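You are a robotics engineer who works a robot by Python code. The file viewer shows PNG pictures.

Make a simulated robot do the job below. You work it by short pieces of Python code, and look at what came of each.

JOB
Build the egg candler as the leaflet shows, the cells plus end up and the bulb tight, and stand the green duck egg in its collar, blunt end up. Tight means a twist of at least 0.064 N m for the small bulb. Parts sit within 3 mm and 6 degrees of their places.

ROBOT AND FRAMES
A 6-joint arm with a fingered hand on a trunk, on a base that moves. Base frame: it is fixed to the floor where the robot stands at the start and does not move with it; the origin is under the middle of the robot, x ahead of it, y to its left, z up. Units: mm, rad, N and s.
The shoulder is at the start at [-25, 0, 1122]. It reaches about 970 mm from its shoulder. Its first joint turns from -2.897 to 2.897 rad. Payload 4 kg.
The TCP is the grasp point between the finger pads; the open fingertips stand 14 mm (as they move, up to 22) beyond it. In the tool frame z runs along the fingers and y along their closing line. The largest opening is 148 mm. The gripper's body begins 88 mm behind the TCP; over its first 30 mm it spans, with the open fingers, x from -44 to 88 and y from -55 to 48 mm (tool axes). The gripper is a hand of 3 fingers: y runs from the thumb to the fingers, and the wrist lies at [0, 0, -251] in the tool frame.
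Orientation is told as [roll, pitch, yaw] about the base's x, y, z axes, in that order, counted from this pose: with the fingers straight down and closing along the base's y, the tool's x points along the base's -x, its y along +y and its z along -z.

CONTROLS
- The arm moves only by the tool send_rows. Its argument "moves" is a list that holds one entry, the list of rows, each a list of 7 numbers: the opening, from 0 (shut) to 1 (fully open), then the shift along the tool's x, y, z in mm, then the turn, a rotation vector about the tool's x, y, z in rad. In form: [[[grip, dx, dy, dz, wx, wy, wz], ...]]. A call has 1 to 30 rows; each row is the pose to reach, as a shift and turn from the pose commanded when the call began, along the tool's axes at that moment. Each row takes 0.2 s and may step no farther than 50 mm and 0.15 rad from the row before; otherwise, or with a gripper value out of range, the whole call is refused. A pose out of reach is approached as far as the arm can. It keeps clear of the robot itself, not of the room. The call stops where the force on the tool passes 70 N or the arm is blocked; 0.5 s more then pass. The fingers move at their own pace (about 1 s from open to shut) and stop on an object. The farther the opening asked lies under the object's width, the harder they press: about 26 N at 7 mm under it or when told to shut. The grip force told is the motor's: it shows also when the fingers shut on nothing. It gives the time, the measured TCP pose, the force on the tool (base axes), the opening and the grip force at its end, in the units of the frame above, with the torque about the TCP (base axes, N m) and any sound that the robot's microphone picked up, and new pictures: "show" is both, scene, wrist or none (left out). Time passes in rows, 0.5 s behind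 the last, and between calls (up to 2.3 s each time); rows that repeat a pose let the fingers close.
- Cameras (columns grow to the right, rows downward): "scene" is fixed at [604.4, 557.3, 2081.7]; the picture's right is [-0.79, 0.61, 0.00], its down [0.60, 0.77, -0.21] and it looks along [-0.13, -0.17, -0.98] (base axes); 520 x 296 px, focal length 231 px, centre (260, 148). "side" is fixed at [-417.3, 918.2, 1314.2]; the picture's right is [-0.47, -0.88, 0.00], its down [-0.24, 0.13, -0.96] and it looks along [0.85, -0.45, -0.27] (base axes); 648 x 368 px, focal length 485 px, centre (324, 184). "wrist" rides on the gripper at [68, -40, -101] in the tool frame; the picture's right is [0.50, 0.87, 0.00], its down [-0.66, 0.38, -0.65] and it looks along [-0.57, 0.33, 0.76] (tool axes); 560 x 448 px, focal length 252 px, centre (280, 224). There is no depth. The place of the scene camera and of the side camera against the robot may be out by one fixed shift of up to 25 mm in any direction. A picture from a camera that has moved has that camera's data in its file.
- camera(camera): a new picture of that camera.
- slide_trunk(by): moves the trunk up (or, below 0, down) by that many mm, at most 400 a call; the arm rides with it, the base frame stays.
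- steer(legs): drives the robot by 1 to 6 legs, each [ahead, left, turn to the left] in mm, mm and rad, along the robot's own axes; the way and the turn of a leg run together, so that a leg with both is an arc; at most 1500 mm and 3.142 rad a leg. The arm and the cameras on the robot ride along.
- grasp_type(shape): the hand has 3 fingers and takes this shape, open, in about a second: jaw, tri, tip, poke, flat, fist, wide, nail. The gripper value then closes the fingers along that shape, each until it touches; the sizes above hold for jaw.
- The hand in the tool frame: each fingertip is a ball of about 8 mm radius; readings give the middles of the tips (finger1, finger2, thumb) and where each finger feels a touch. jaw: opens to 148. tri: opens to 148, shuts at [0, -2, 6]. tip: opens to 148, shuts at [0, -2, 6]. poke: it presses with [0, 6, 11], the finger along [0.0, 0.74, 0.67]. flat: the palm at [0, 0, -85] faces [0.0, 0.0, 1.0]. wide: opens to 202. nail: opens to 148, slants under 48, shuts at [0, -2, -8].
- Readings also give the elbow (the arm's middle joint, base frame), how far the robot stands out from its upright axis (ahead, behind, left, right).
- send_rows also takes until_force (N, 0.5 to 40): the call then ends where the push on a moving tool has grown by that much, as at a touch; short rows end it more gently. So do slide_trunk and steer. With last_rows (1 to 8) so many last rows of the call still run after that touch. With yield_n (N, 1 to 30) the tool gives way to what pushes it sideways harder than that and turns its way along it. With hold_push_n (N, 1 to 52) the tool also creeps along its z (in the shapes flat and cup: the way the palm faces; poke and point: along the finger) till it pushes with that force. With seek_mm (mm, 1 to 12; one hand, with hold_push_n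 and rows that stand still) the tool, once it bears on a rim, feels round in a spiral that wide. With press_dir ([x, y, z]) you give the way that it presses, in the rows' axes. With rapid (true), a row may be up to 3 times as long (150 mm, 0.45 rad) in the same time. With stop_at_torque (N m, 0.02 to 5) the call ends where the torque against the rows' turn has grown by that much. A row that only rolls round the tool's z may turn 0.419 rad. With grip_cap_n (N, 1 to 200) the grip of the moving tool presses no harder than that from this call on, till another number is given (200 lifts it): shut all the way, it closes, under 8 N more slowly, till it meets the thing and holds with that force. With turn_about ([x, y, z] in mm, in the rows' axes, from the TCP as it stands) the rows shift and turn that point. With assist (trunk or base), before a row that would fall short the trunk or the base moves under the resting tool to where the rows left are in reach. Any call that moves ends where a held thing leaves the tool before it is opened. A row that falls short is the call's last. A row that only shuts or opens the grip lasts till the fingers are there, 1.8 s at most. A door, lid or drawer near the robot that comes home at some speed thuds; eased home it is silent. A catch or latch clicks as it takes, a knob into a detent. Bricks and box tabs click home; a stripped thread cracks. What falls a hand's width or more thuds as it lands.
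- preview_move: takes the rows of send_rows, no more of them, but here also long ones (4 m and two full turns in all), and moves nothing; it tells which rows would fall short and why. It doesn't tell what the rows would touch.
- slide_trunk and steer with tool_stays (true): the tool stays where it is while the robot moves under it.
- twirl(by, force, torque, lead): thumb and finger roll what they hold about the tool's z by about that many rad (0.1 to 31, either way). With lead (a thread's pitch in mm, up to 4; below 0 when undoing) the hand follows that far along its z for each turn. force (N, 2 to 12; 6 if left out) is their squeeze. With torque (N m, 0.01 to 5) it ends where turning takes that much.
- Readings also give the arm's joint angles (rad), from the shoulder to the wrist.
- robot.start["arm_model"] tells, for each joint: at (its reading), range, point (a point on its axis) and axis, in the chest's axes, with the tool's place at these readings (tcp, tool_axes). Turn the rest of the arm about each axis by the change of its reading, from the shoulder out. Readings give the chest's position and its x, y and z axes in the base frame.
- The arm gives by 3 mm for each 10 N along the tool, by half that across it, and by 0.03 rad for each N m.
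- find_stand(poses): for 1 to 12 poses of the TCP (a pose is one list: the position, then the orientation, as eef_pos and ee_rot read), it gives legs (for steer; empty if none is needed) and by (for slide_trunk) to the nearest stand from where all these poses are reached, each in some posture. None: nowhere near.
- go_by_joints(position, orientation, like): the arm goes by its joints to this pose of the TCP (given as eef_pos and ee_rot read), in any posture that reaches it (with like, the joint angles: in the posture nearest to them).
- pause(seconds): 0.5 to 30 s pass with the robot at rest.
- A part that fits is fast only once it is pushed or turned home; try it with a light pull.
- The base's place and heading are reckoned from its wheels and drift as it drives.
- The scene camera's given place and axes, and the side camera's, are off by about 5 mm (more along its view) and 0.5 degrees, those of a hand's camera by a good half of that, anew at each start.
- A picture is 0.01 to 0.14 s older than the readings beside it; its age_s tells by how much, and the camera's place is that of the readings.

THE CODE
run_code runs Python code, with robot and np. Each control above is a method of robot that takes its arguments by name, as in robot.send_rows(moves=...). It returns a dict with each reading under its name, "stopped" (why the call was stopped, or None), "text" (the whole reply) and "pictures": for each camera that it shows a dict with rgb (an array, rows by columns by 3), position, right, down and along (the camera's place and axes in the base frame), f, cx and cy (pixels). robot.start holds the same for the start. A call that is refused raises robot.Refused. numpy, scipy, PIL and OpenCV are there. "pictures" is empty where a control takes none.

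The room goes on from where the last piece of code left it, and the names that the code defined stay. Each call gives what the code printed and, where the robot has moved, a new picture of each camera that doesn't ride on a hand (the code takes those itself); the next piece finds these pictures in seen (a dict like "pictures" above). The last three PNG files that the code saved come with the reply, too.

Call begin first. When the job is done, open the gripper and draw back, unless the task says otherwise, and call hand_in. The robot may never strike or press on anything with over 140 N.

Request:
begin()

```text
The code runs in /workdir/runs/start0.
time_s: 0.0
eef_pos: [370.0, -173.5, 1165.4]
ee_rot: [0.0, 0.0, 0.0]
wrist_force: [0.3, 0.4, -0.4]
moment: [-0.04, -0.04, 0.03]
width: 147.8
gripper_force: 0.1
shape: jaw
fingertips: [[71.7, 40.5, 6.2], [-70.9, 42.0, 6.4], [-0.2, -82.2, 5.8]]
joint angles: [0.459, 0.023, 0.0, 1.738, 0.063, 1.258, -2.044]
elbow: [66.5, -21.9, 1488.0]
trunk travel left (down, up): [-272.0, 45.0]
robot x, y, heading: [-0.3, -1.2, -0.0]
stands out: [454.0, 280.0, 340.0, 265.0]
chest position: [-55.5, 0.5, 1126.6]
chest axes: [[0.9908, 0.0, -0.1355], [0.0, 1.0, 0.0], [0.1355, 0.0, 0.9908]]
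at 0 s; pictures: scene, side
```

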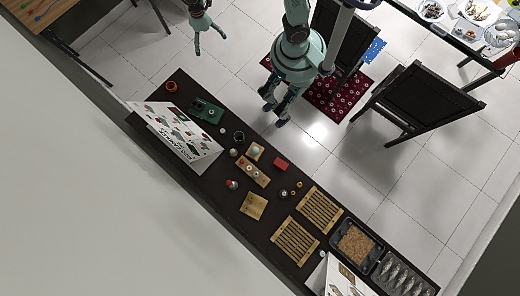

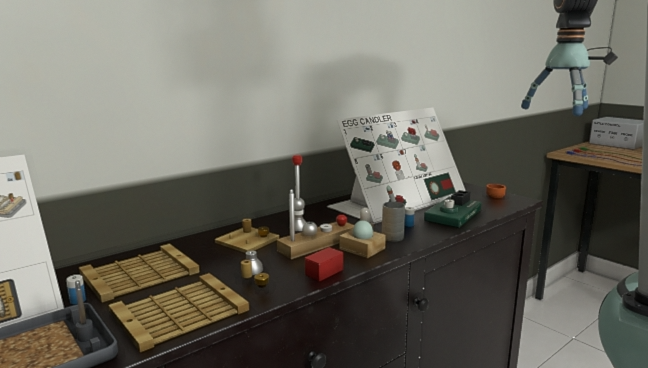

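```python
import numpy as np, cv2
from PIL import Image
print(robot.start.keys())
print(robot.start['arm_model'])
for k,p in robot.start['pictures'].items():
    print(k,{a:b for a,b in p.items() if a!='rgb'})
r=robot.camera(camera='wrist')
print(r['text'])
def save(p,name,s=2,crop=None):
    a=p['rgb'] if isinstance(p,dict) else p
    if crop: a=a[crop[1]:crop[3],crop[0]:crop[2]]
    Image.fromarray(np.asarray(a,dtype=np.uint8)).resize((int(a.shape[1]*s),int(a.shape[0]*s)),Image.BICUBIC).save(name)
save(r['pictures']['wrist'],'w.png')
save(robot.start['pictures']['side'],'side.png',5,(260,90,540,300))
save(robot.start['pictures']['scene'],'scene.png',6,(120,60,340,260))
```

```text
dict_keys(['stopped', 'text', 'time_s', 'eef_pos', 'ee_rot', 'wrist_force', 'moment', 'width', 'gripper_force', 'shape', 'fingertips', 'joint angles', 'elbow', 'trunk travel left (down, up)', 'robot x, y, heading', 'stands out', 'chest position', 'chest axes', 'pictures', 'arm_model'])
{'at': [0.45832, 0.02339, 0.0, 1.73782, 0.06283, 1.25873, -2.04448], 'range': [[-2.86234, 2.86234], [-1.46608, 2.05949], [0.0, 0.0], [0.03491, 2.56563], [-2.86234, 2.86234], [-2.00713, 2.00713], [-3.00197, 3.00197]], 'point': [[30.0, 0.0, -167.5], [30.0, 0.0, 0.0], [32.4, -1.2, 112.3], [72.0, -20.7, 373.4], [175.8, -71.9, 389.8], [382.7, -174.0, 345.3], [392.2, -174.0, 276.0]], 'axis': [[0.0, 0.0, -1.0], [0.4424, 0.8968, 0.0], [0.0, 0.0, 0.0], [0.4424, 0.8968, 0.0], [0.8806, -0.4344, -0.1893], [0.4522, 0.8898, 0.0617], [0.1355, -0.0002, -0.9908]], 'slides': [False, False, False, False, False, False, False], 'tcp': [416.7, -174.1, 97.0], 'tool_axes': [[-0.9908, 0.0002, -0.1355], [0.0002, 1.0, -0.0002], [0.1355, -0.0002, -0.9908]]}
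scene {'position': array([ 604.4,  557.3, 2081.7]), 'right': array([-0.7913,  0.6114,  0.    ]), 'down': array([ 0.5974,  0.7731, -0.2132]), 'along': array([-0.1304, -0.1687, -0.977 ]), 'f': 230.9, 'cx': 260.0, 'cy': 148.0, 'age_s': 0.049}
wrist {'position': array([ 302.8, -212.6, 1267.5]), 'right': array([-0.4992,  0.8665, -0.0016]), 'down': array([0.6559, 0.379 , 0.6528]), 'along': array([ 0.5662,  0.3248, -0.7576]), 'f': 252.4, 'cx': 280.0, 'cy': 224.0, 'age_s': 0.024}
side {'position': array([-417.3,  918.2, 1314.2]), 'right': array([-0.4715, -0.8819,  0.    ]), 'down': array([-0.2403,  0.1285, -0.9622]), 'along': array([ 0.8485, -0.4536, -0.2725]), 'f': 485.1, 'cx': 324.0, 'cy': 184.0, 'age_s': 0.049}
taken
at 0 s; pictures: w.png, side.png, scene.png
```

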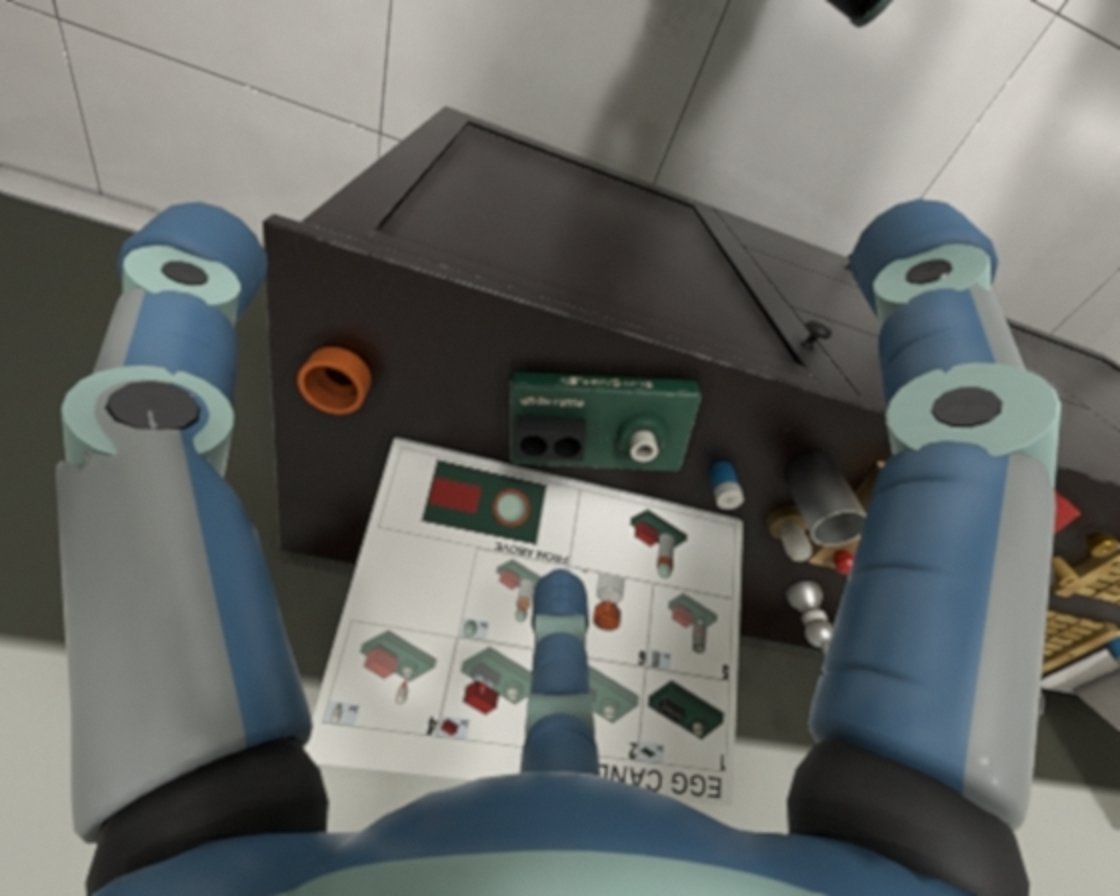

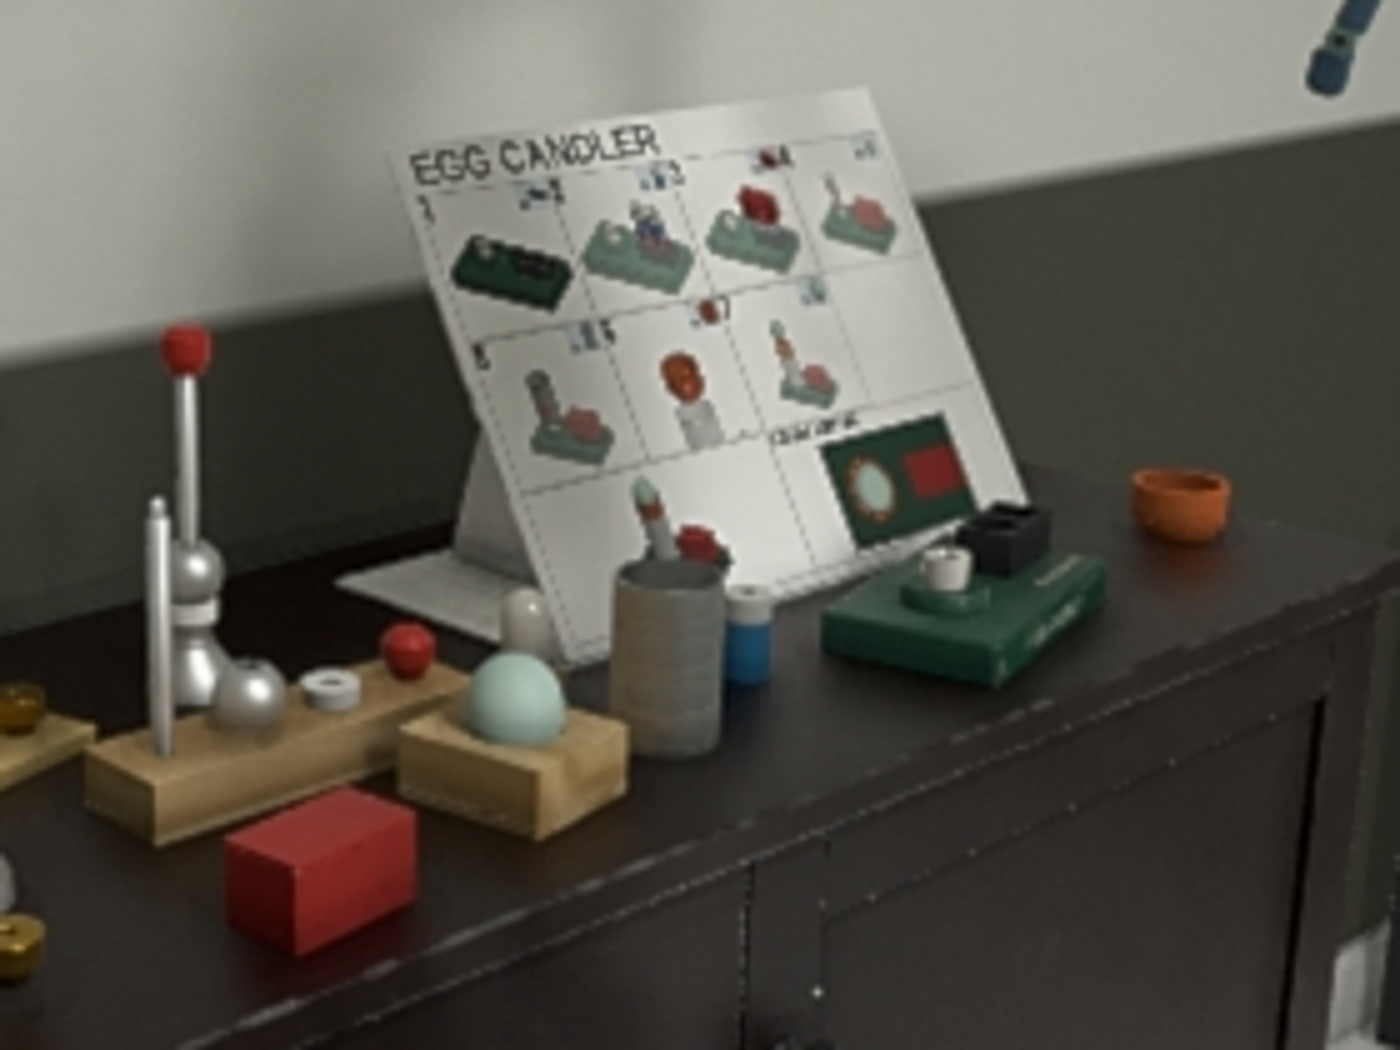

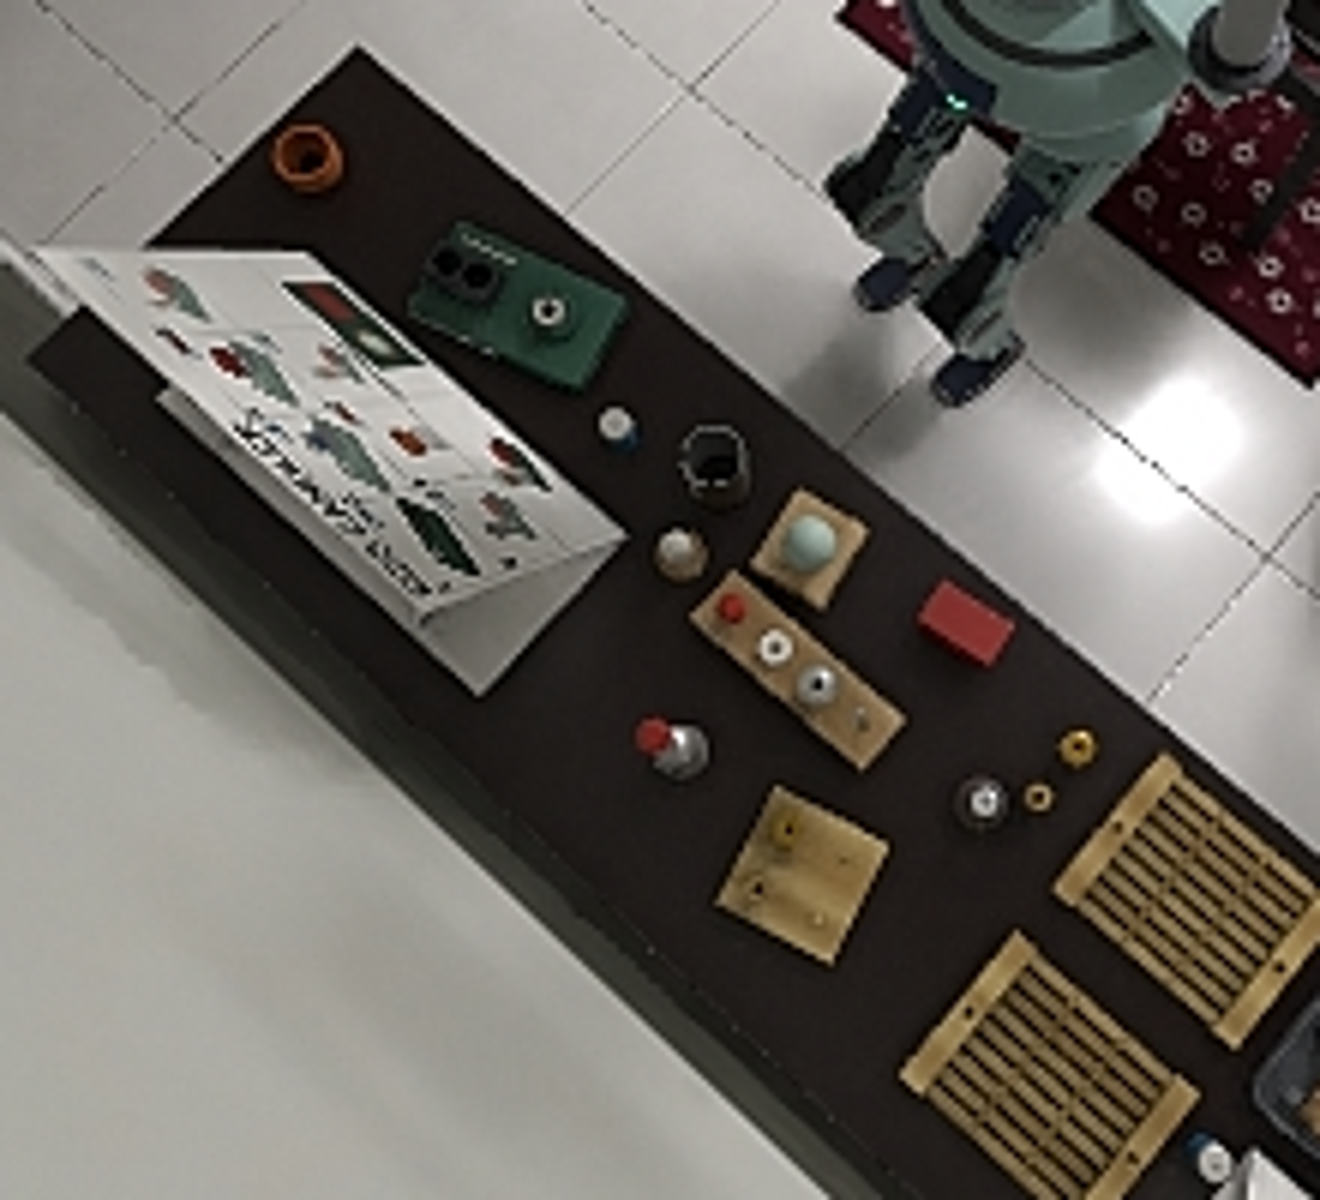

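```python
from scipy.spatial.transform import Rotation as Rot
def ray(p,u,v):
    d=np.array(p['along'])+np.array(p['right'])*(u-p['cx'])/p['f']+np.array(p['down'])*(v-p['cy'])/p['f']
    return np.array(p['position'],float),d/np.linalg.norm(d)
def onz(p,u,v,z):
    o,d=ray(p,u,v); return o+d*(z-o[2])/d[2]
def tri(*obs):
    A=np.zeros((3,3));b=np.zeros(3);rs=[]
    for p,u,v in obs:
        o,d=ray(p,u,v);M=np.eye(3)-np.outer(d,d);A+=M;b+=M@o;rs.append((o,M))
    x=np.linalg.solve(A,b)
    return x,[round(float(np.linalg.norm(M@(x-o))),1) for o,M in rs]
def proj(p,X):
    d=np.array(X,float)-p['position'];z=d@p['along']
    return np.stack([p['cx']+p['f']*(d@p['right'])/z,p['cy']+p['f']*(d@p['down'])/z],-1)
np.set_printoptions(precision=1,suppress=True)
S0=robot.start['pictures']['scene'];D0=robot.start['pictures']['side'];W0=r['pictures']['wrist']
sc=lambda x,y:(S0,120+x/6,60+y/6)
sd=lambda x,y:(D0,260+x/5,90+y/5)
w0=lambda x,y:(W0,x/2,y/2)
for n,o in dict(collar=[sc(307,157),sd(1181,480),w0(333,388)],socket=[sc(548,311),sd(946,555),w0(643,446)],cell=[sc(616,424),sd(748,594),w0(730,497)],tube=[sc(714,458),sd(670,574),w0(836,527)],egg=[sc(808,545),sd(514,700)],bulb=[sc(676,548),sd(524,605),w0(797,548)],cover=[sc(966,622),sd(322,828)],corner=[sc(358,47),w0(266,220)],cell2=[sc(1214,1160),(D0,75,279)],leafTL=[sc(422,622),sd(387,146),w0(733,805)],leafTR=[sc(30,247),sd(865,88)],leafBL=[sc(628,537),sd(570,668),w0(743,518)],leafBR=[sc(308,252),w0(394,437)],redtop=[sc(653,736),sd(186,348)]).items():
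    print(n,*tri(*o))
save(D0,'side.png',4,(0,130,300,368))
save(S0,'scene.png',6,(260,160,460,296))
```

```text
collar [ 624.4 -253.1  886.1] [13.7, 5.1, 10.0]
socket [535.6  21.8 900.2] [10.8, 7.7, 8.3]
cell [549.5 146.4 895.1] [9.2, 6.3, 7.2]
tube [502.8 234.8 933.3] [9.9, 7.3, 7.8]
egg [475.7 344.  902.1] [5.1, 5.1]
bulb [574.1 271.3 900. ] [9.3, 7.9, 8.2]
cover [408.5 480.7 893.4] [4.4, 4.4]
corner [ 522.8 -346.   841.4] [9.8, 9.8]
cell2 [525.5 940.9 898. ] [0.9, 0.9]
leafTL [ 750.6  256.5 1115.3] [7.4, 6.8, 4.8]
leafTR [ 820.7 -146.2 1121.9] [1.4, 1.4]
leafBL [599.6 225.6 851.6] [8.2, 6.1, 5.7]
leafBR [ 681.9 -188.3  848.8] [10.2, 10.2]
redtop [ 671.8  415.5 1038.9] [2.3, 2.3]
at 0 s; pictures: side.png, scene.png
```

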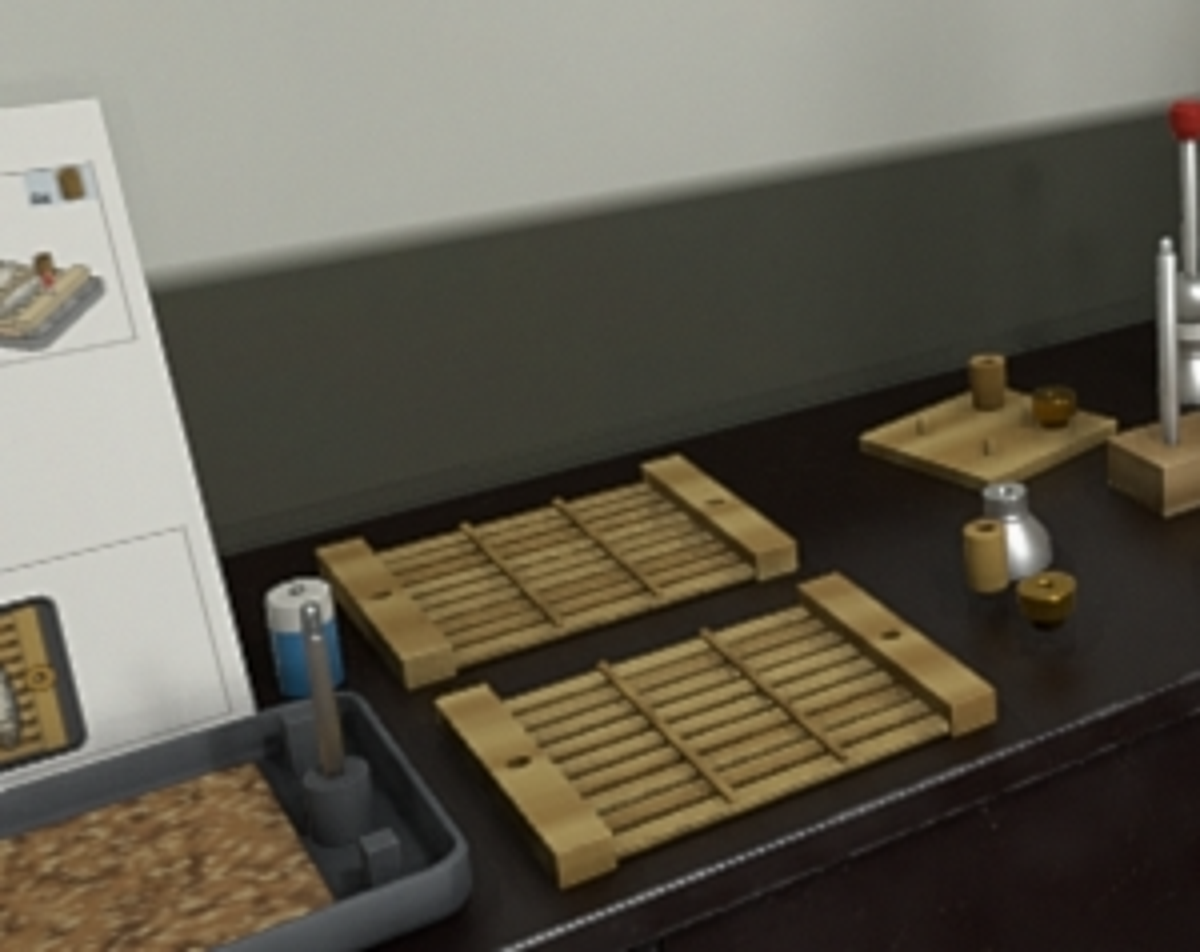

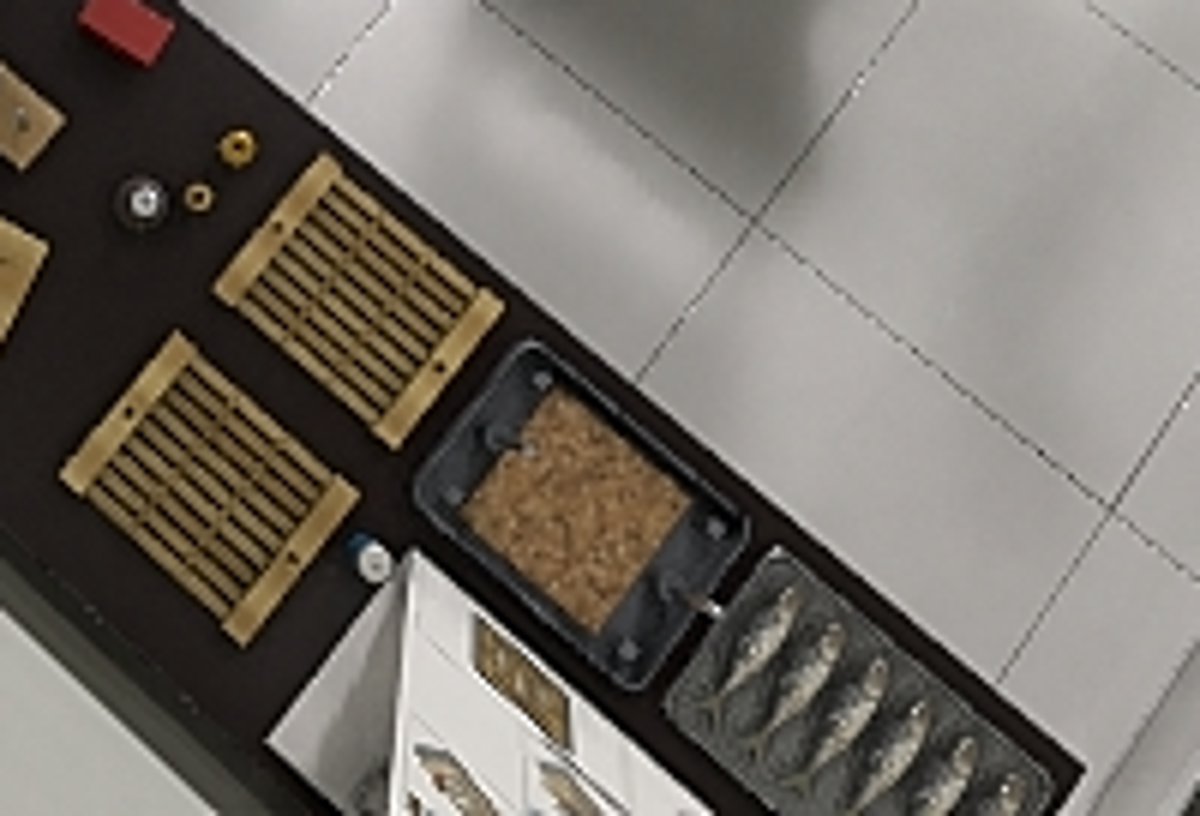

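```python
R0=np.diag([-1.,1,-1])
def Rof(rpy): return Rot.from_euler('xyz',rpy).as_matrix()@R0
def rpyof(R): return Rot.from_matrix(R@R0).as_euler('xyz')
class St: pass
st=St(); st.r=robot.start; st.grip=1.0
def upd(r):
    if 'eef_pos' in r: st.r=r
    return r
def P(): return np.array(st.r['eef_pos'],float)
def RR(): return Rof(st.r['ee_rot'])
def brief(r=None):
    r=r or st.r
    print('t',r['time_s'],'pos',r['eef_pos'],'rot',r['ee_rot'],'F',r['wrist_force'],'M',r['moment'],'w',r['width'],'gf',r['gripper_force'],'stopped',r['stopped'])
    known=('time_s','eef_pos','ee_rot','wrist_force','moment','width','gripper_force','shape','fingertips','joint angles','elbow','trunk travel','robot x','stands out','chest')
    for l in r['text'].split('\n'):
        if not l.startswith(known): print('   |',l)
def mkrows(pos,R=None,grip=None,step=35,astep=0.11,hold=0):
    g=st.grip if grip is None else grip
    Rc=RR(); d=Rc.T@(np.array(pos,float)-P())
    w=np.zeros(3) if R is None else Rot.from_matrix(Rc.T@R).as_rotvec()
    n=max(1,int(np.ceil(max(np.linalg.norm(d)/step,np.linalg.norm(w)/astep))))
    rows=[[g]+list(d*i/n)+list(w*i/n) for i in range(1,n+1)]
    return [[float(x) for x in r] for r in rows+[rows[-1]]*hold]
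def moveto(pos,R=None,grip=None,step=35,astep=0.11,hold=0,quiet=False,**kw):
    if grip is not None: st.grip=grip
    while True:
        rows=mkrows(pos,R,grip,step,astep,hold)
        last=len(rows)<=30
        r=upd(robot.send_rows(moves=[rows[:30]],**kw))
        if last or r['stopped']: break
    if not quiet or r['stopped']: brief(r)
    return r
def prev(pos,R=None):
    r=robot.preview_move(moves=[mkrows(pos,R,step=60,astep=0.2)[:30]]); print(r['text']); return r
def wrist():
    p=robot.camera(camera='wrist')['pictures']['wrist']; p['tcp']=P(); p['R']=RR(); return p
CAMT=np.array([68,-40,-101.])
CA=RR().T@W0['along']; CR=RR().T@W0['right']; CD=RR().T@W0['down']
print(CA*1000,CR*1000,CD*1000, RR().T@(W0['position']-P()))
def lookR(az,tilt):
    # tool orientation whose camera looks toward azimuth az; tool z tilted by tilt toward az
    a0=np.arctan2(0.33,0.57)
    R=Rot.from_euler('z',az-a0).as_matrix()@R0
    ax=np.array([np.sin(az),-np.cos(az),0])
    return Rot.from_rotvec(ax*tilt).as_matrix()@R
R=lookR(np.radians(11),np.radians(33))
cam=np.array([456,-14,1131.])
pos=cam-R@CAMT
print(pos,R[:,2],R@CA)
prev(pos,R)
```

```text
[-566.2  324.8  757.6] [499.2 866.5   1.6] [-655.9  379.  -652.8] [  67.2  -39.1 -102.1]
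[ 574.8    9.7 1089.3] [ 0.5  0.1 -0.8] [ 0.9  0.2 -0.3]
every row is in reach
fingertips at the last pose, as now bent (base frame): [[532.0, 73.0, 1062.0], [646.0, 23.0, 1129.0], [559.0, -67.0, 1062.0]]
at 0 s; pictures: scene, side
```

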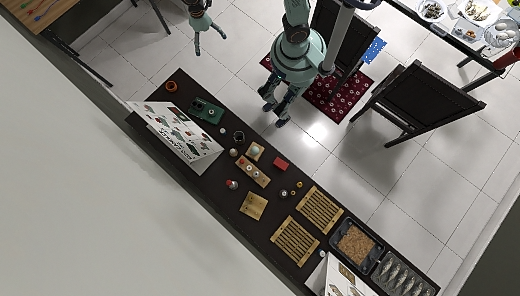

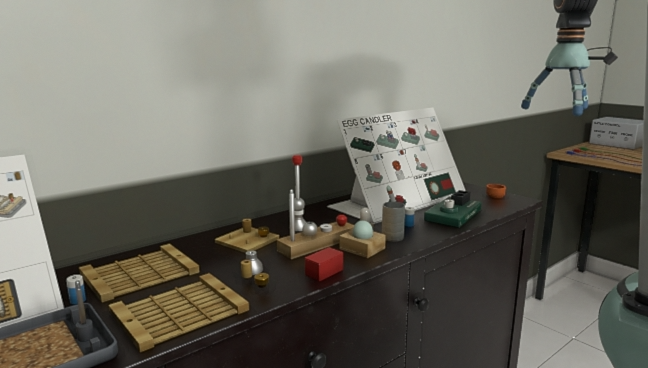

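```python
moveto(pos,R)
print(st.r['joint angles'])
W1=wrist()
def savew(p,name='w.png',s=2.5,crop=None,rot=True):
    a=p['rgb']
    if crop: a=a[crop[1]:crop[3],crop[0]:crop[2]]
    if rot: a=a[::-1,::-1]
    save(a,name,s)
savew(W1)
```

```text
t 2.3 pos [576.5, 8.1, 1092.6] rot [0.315, -0.493, -0.416] F [-0.3, 0.5, 0.1] M [-0.01, -0.01, 0.02] w 147.8 gf 0.0 stopped None
   | joints allow a turn about the tool's z of: [4.538, -1.396]
[0.038, 0.199, 0.0, 1.824, 0.304, 0.433, -1.513]
at 2 s; pictures: scene, side, w.png
```

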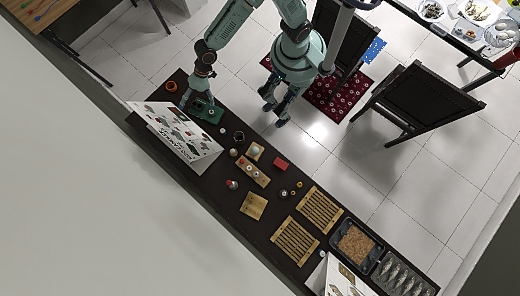

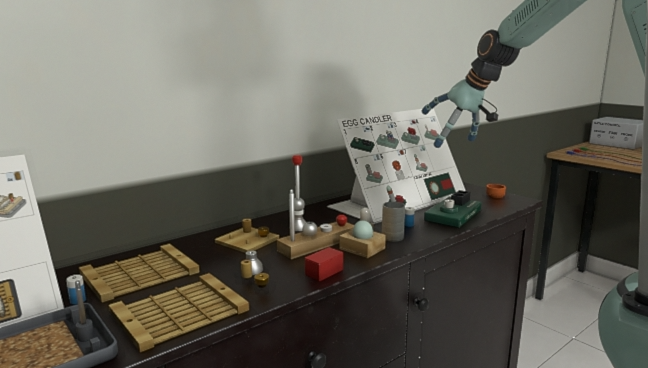

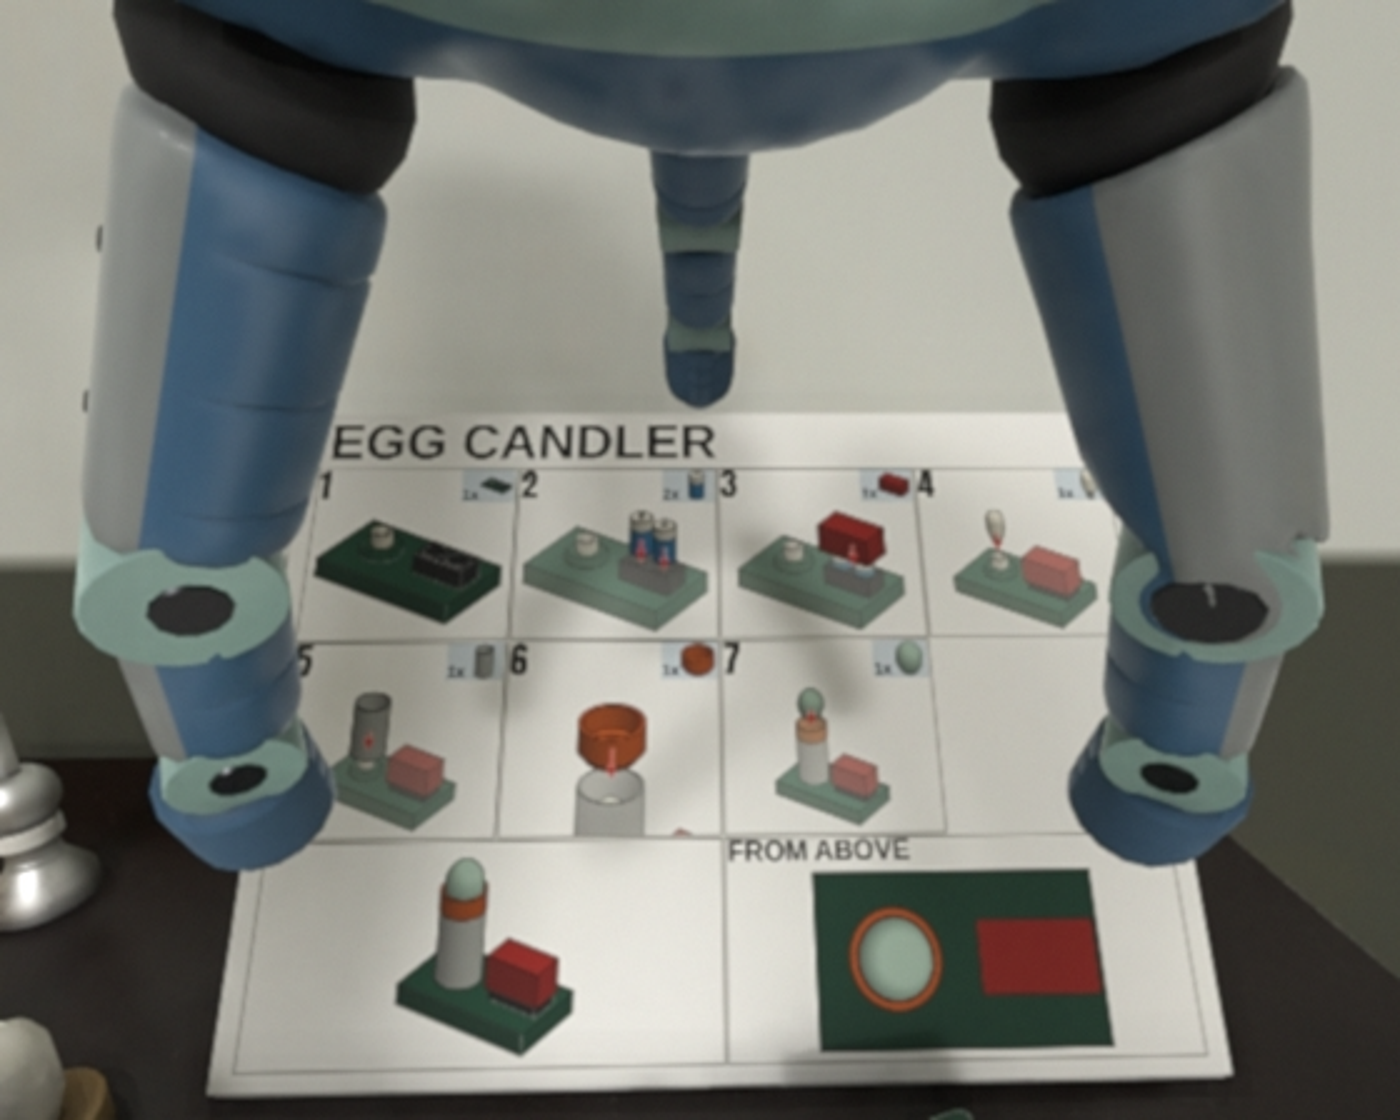

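```python
nrm=np.array([-0.857,-0.17,0.486]); along_l=np.array([0.195,-0.981,0]); up_l=np.array([0.473,0.114,0.874])
pA=pos-nrm*85+up_l*15
moveto(pA-along_l*45,R,hold=2)
W2=wrist(); savew(W2,'w1.png',4,(110,0,450,300))
moveto(pA+along_l*45,R,hold=2)
W3=wrist(); savew(W3,'w2.png',4,(110,0,450,300))
moveto(pA-up_l*80+nrm*15,R,hold=2)
W4=wrist(); savew(W4,'w3.png',3,(50,0,510,300))
```

```text
t 3.5 pos [644.4, 73.0, 1057.8] rot [0.308, -0.487, -0.404] F [0.6, 0.2, -0.5] M [0.02, -0.03, 0.0] w 147.8 gf 0.2 stopped None
   | mean force: [0.62, 0.66, 0.41]
   | joints allow a turn about the tool's z of: [4.189, -1.745]
t 4.7 pos [665.8, -18.8, 1060.1] rot [0.318, -0.495, -0.416] F [0.5, -0.4, 0.3] M [0.02, 0.0, 0.02] w 147.8 gf 0.0 stopped None
   | mean force: [0.21, -0.46, -0.17]
   | joints allow a turn about the tool's z of: [4.538, -1.396]
t 5.9 pos [604.8, 13.9, 999.6] rot [0.317, -0.495, -0.418] F [0.1, 0.8, 0.3] M [0.01, -0.02, -0.01] w 147.8 gf 0.1 stopped None
   | mean force: [-0.24, -0.01, -0.23]
   | joints allow a turn about the tool's z of: [4.712, -1.222]
at 6 s; pictures: scene, side, w1.png, w2.png, w3.png
```

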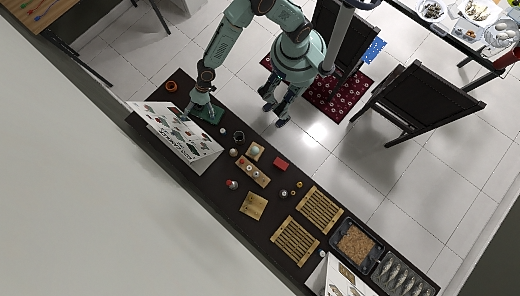

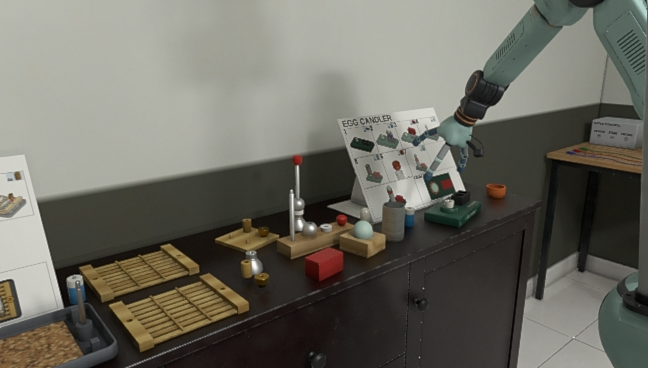

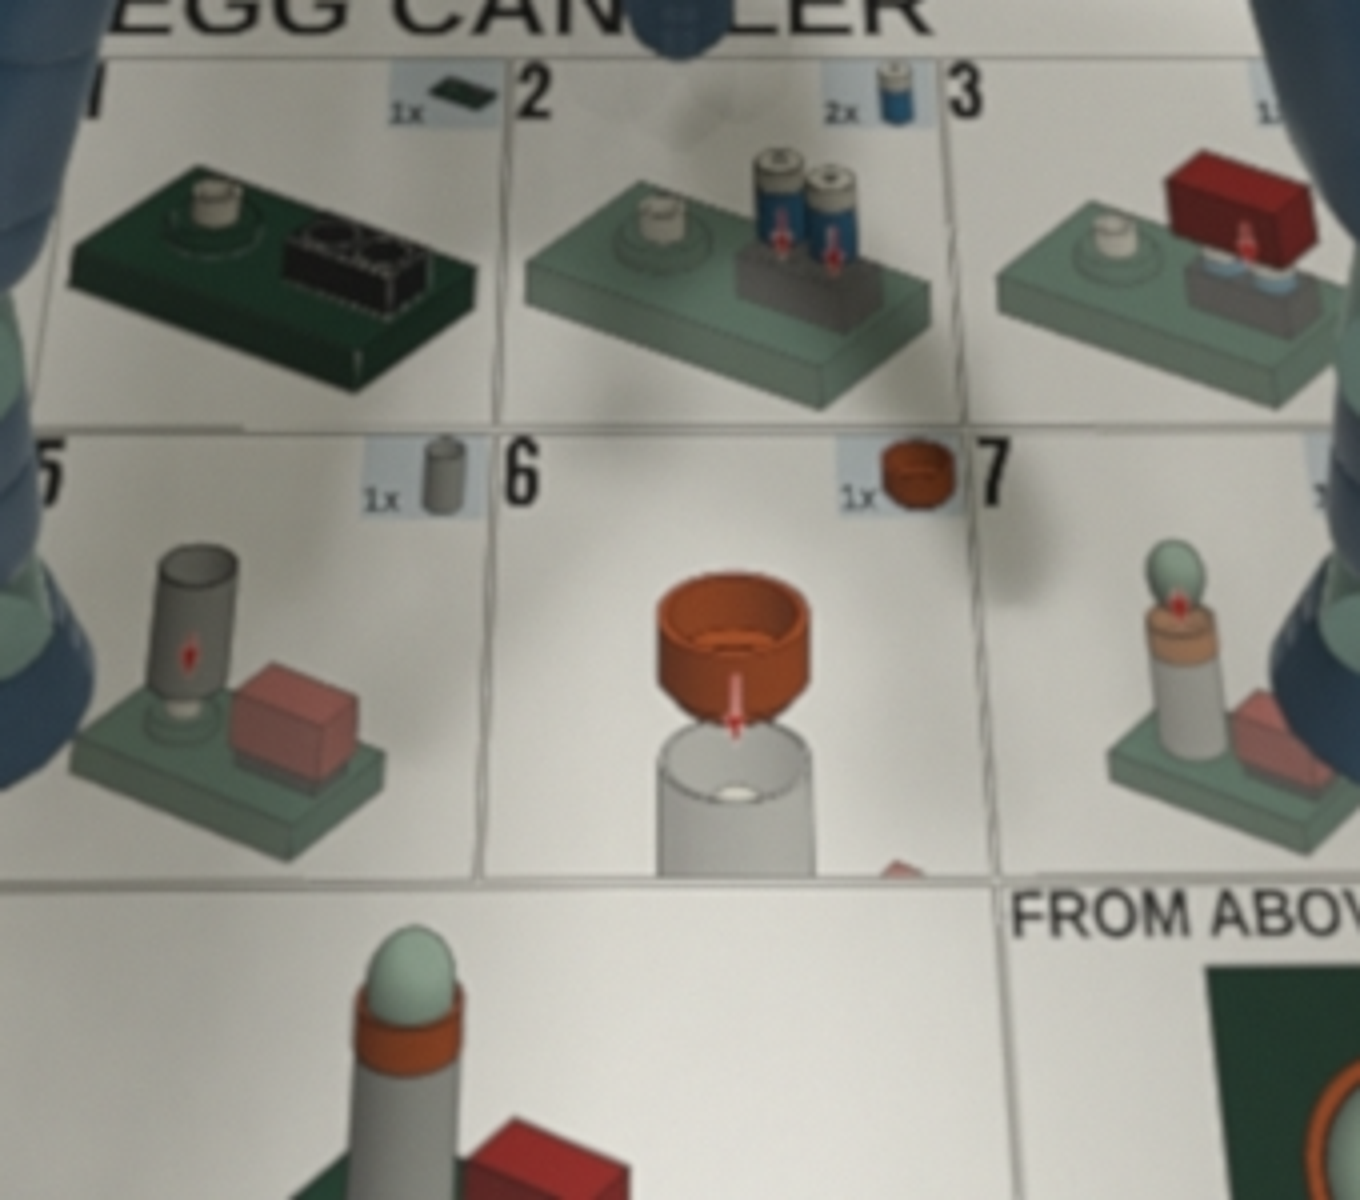

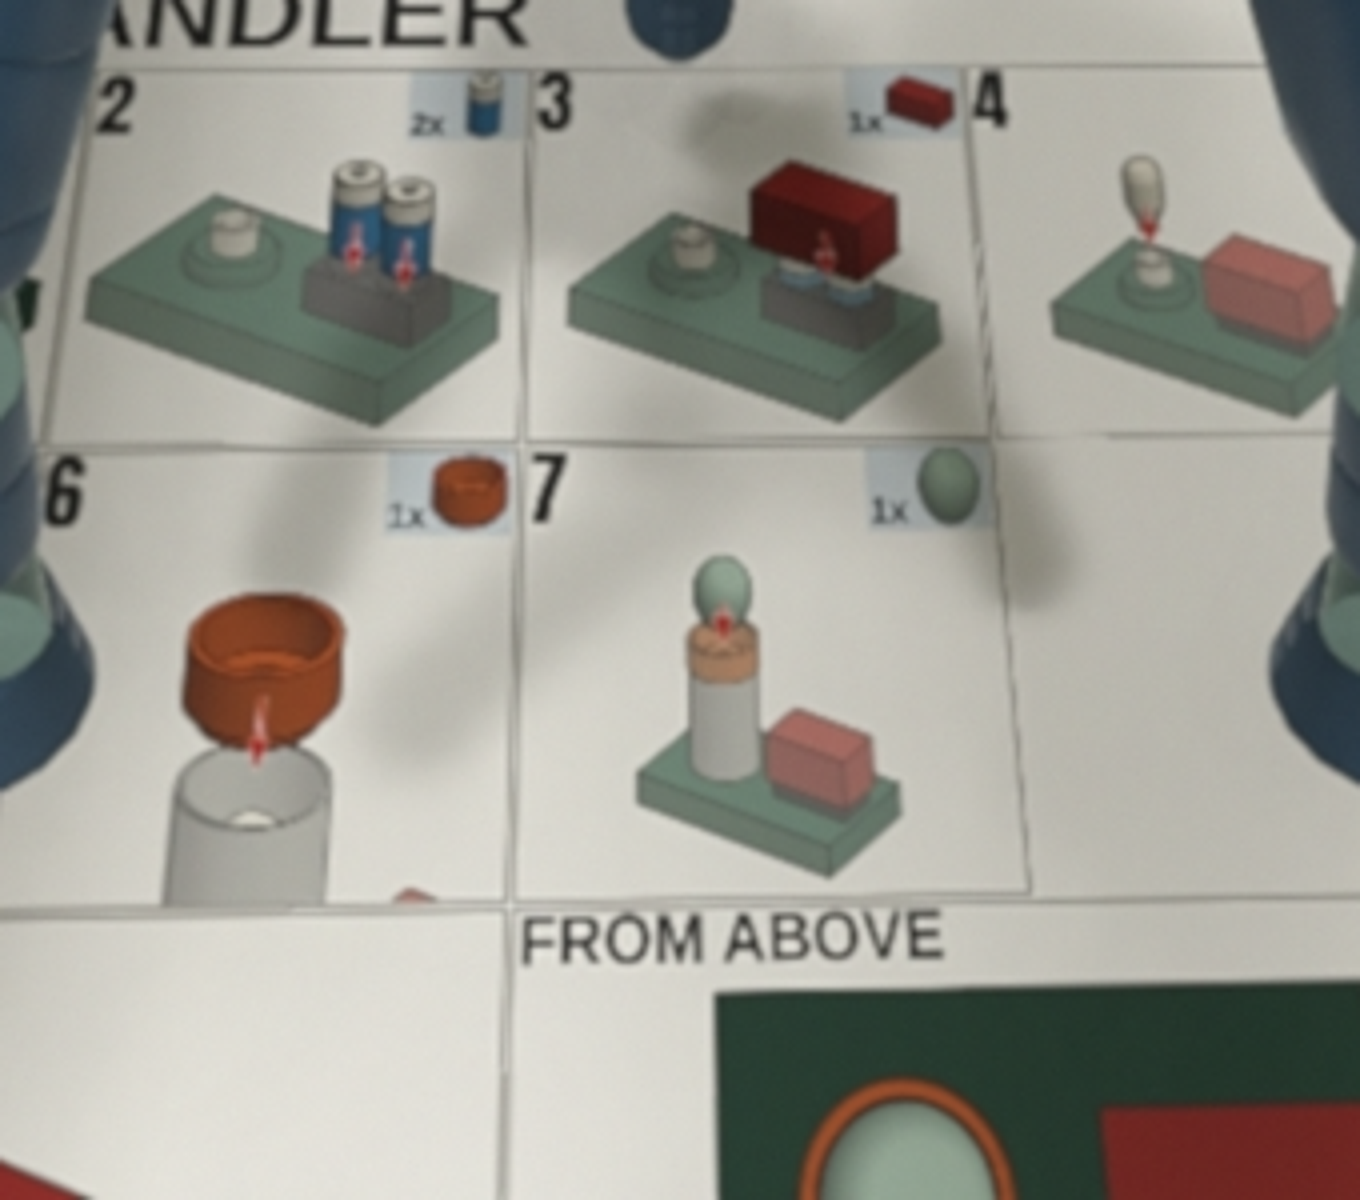

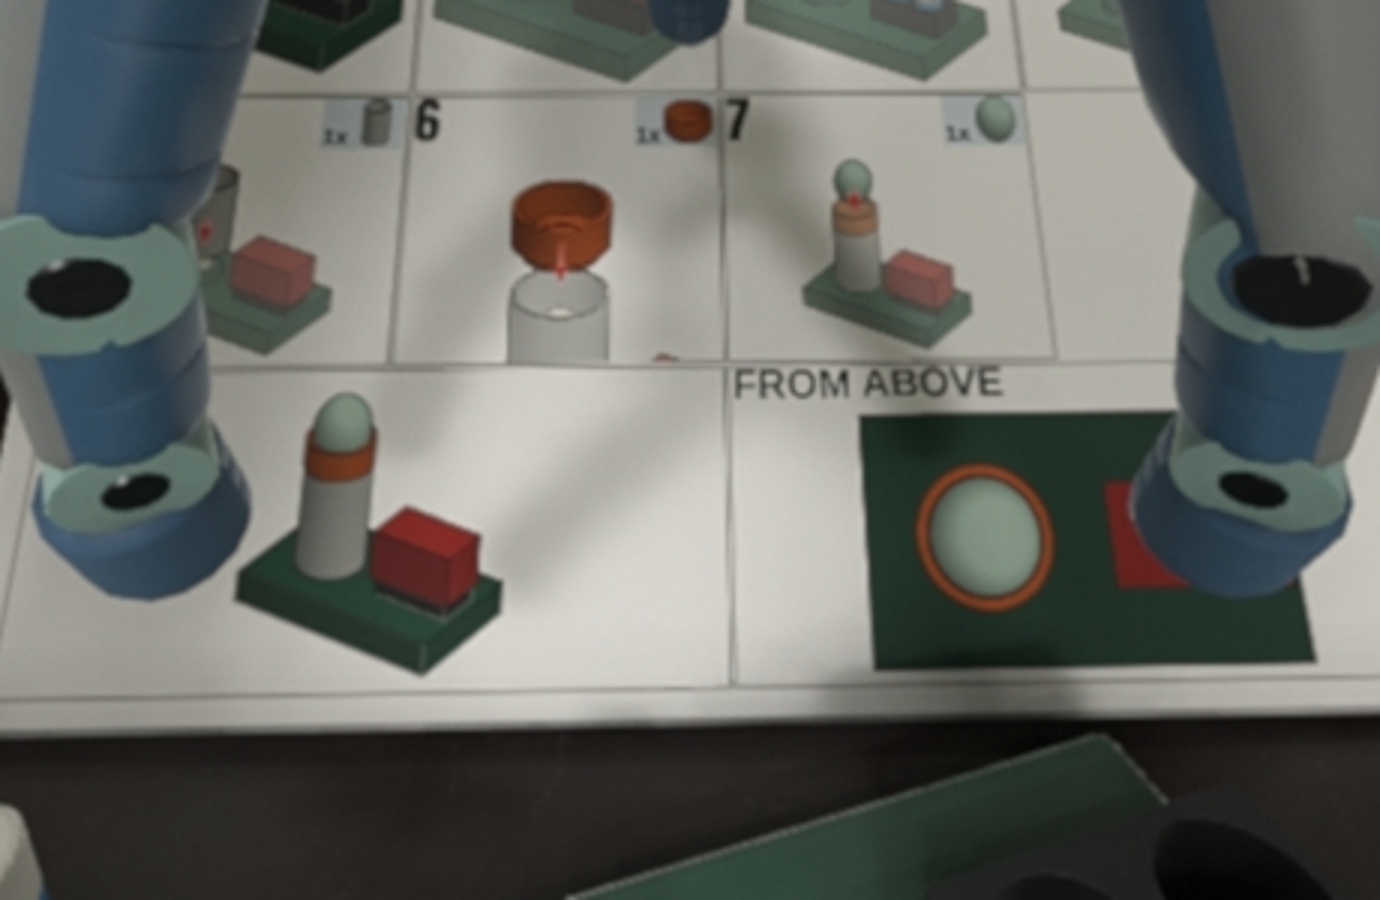

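```python
def Y(yaw): return Rof([0,0,yaw])
moveto([560,0,1030],R,quiet=True)
VB=[]
for yaw in [-0.5,0.6,-1.6,-2.7,-3.8]:
    if yaw==-1.6: moveto([540,-10,975],Y(-0.5),quiet=True)
    moveto([540,-10,975],Y(yaw),hold=3)
    VB.append(wrist())
def sheet(ps,name,s=1.5,crop=(80,0,480,300),cols=3):
    ims=[cv2.resize(np.ascontiguousarray(p['rgb'][crop[1]:crop[3],crop[0]:crop[2]]),None,fx=s,fy=s,interpolation=cv2.INTER_CUBIC) for p in ps]
    while len(ims)%cols: ims.append(ims[0]*0)
    Image.fromarray(np.vstack([np.hstack(ims[i:i+cols]) for i in range(0,len(ims),cols)])).save(name)
sheet(VB,'sheet.png')
```

```text
t 8.6 pos [539.8, -10.2, 976.7] rot [-0.002, 0.007, -0.502] F [-0.2, 0.5, 0.8] M [0.0, 0.0, 0.01] w 147.8 gf 0.1 stopped None
   | mean force: [0.08, 0.21, 0.05]
   | joints allow a turn about the tool's z of: [4.014, -1.92]
t 11.5 pos [538.5, -9.5, 974.7] rot [0.0, -0.003, 0.601] F [0.0, 0.8, 0.1] M [-0.05, -0.05, 0.02] w 147.8 gf 0.0 stopped None
   | mean force: [-0.26, 0.0, 0.09]
   | joints allow a turn about the tool's z of: [5.061, -0.698]
t 16.9 pos [538.5, -8.9, 975.4] rot [-0.001, 0.002, -1.602] F [0.9, 0.5, 0.1] M [0.01, -0.03, 0.03] w 147.8 gf 0.1 stopped None
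   | mean force: [-0.03, 0.03, -0.03]
   | joints allow a turn about the tool's z of: [2.967, -2.967]
t 19.6 pos [539.7, -11.0, 974.8] rot [-0.002, 0.0, -2.7] F [0.2, 0.6, 0.8] M [0.01, 0.01, 0.03] w 147.8 gf 0.2 stopped None
   | mean force: [-0.28, 0.27, 0.1]
   | joints allow a turn about the tool's z of: [1.92, -4.014]
t 22.5 pos [539.4, -10.6, 975.0] rot [0.001, -0.002, 2.485] F [0.5, 0.2, -0.7] M [-0.01, 0.03, -0.01] w 147.8 gf 0.1 stopped None
   | mean force: [-0.09, -0.12, -0.11]
   | joints allow a turn about the tool's z of: [0.698, -5.236]
at 23 s; pictures: scene, side, sheet.png
```

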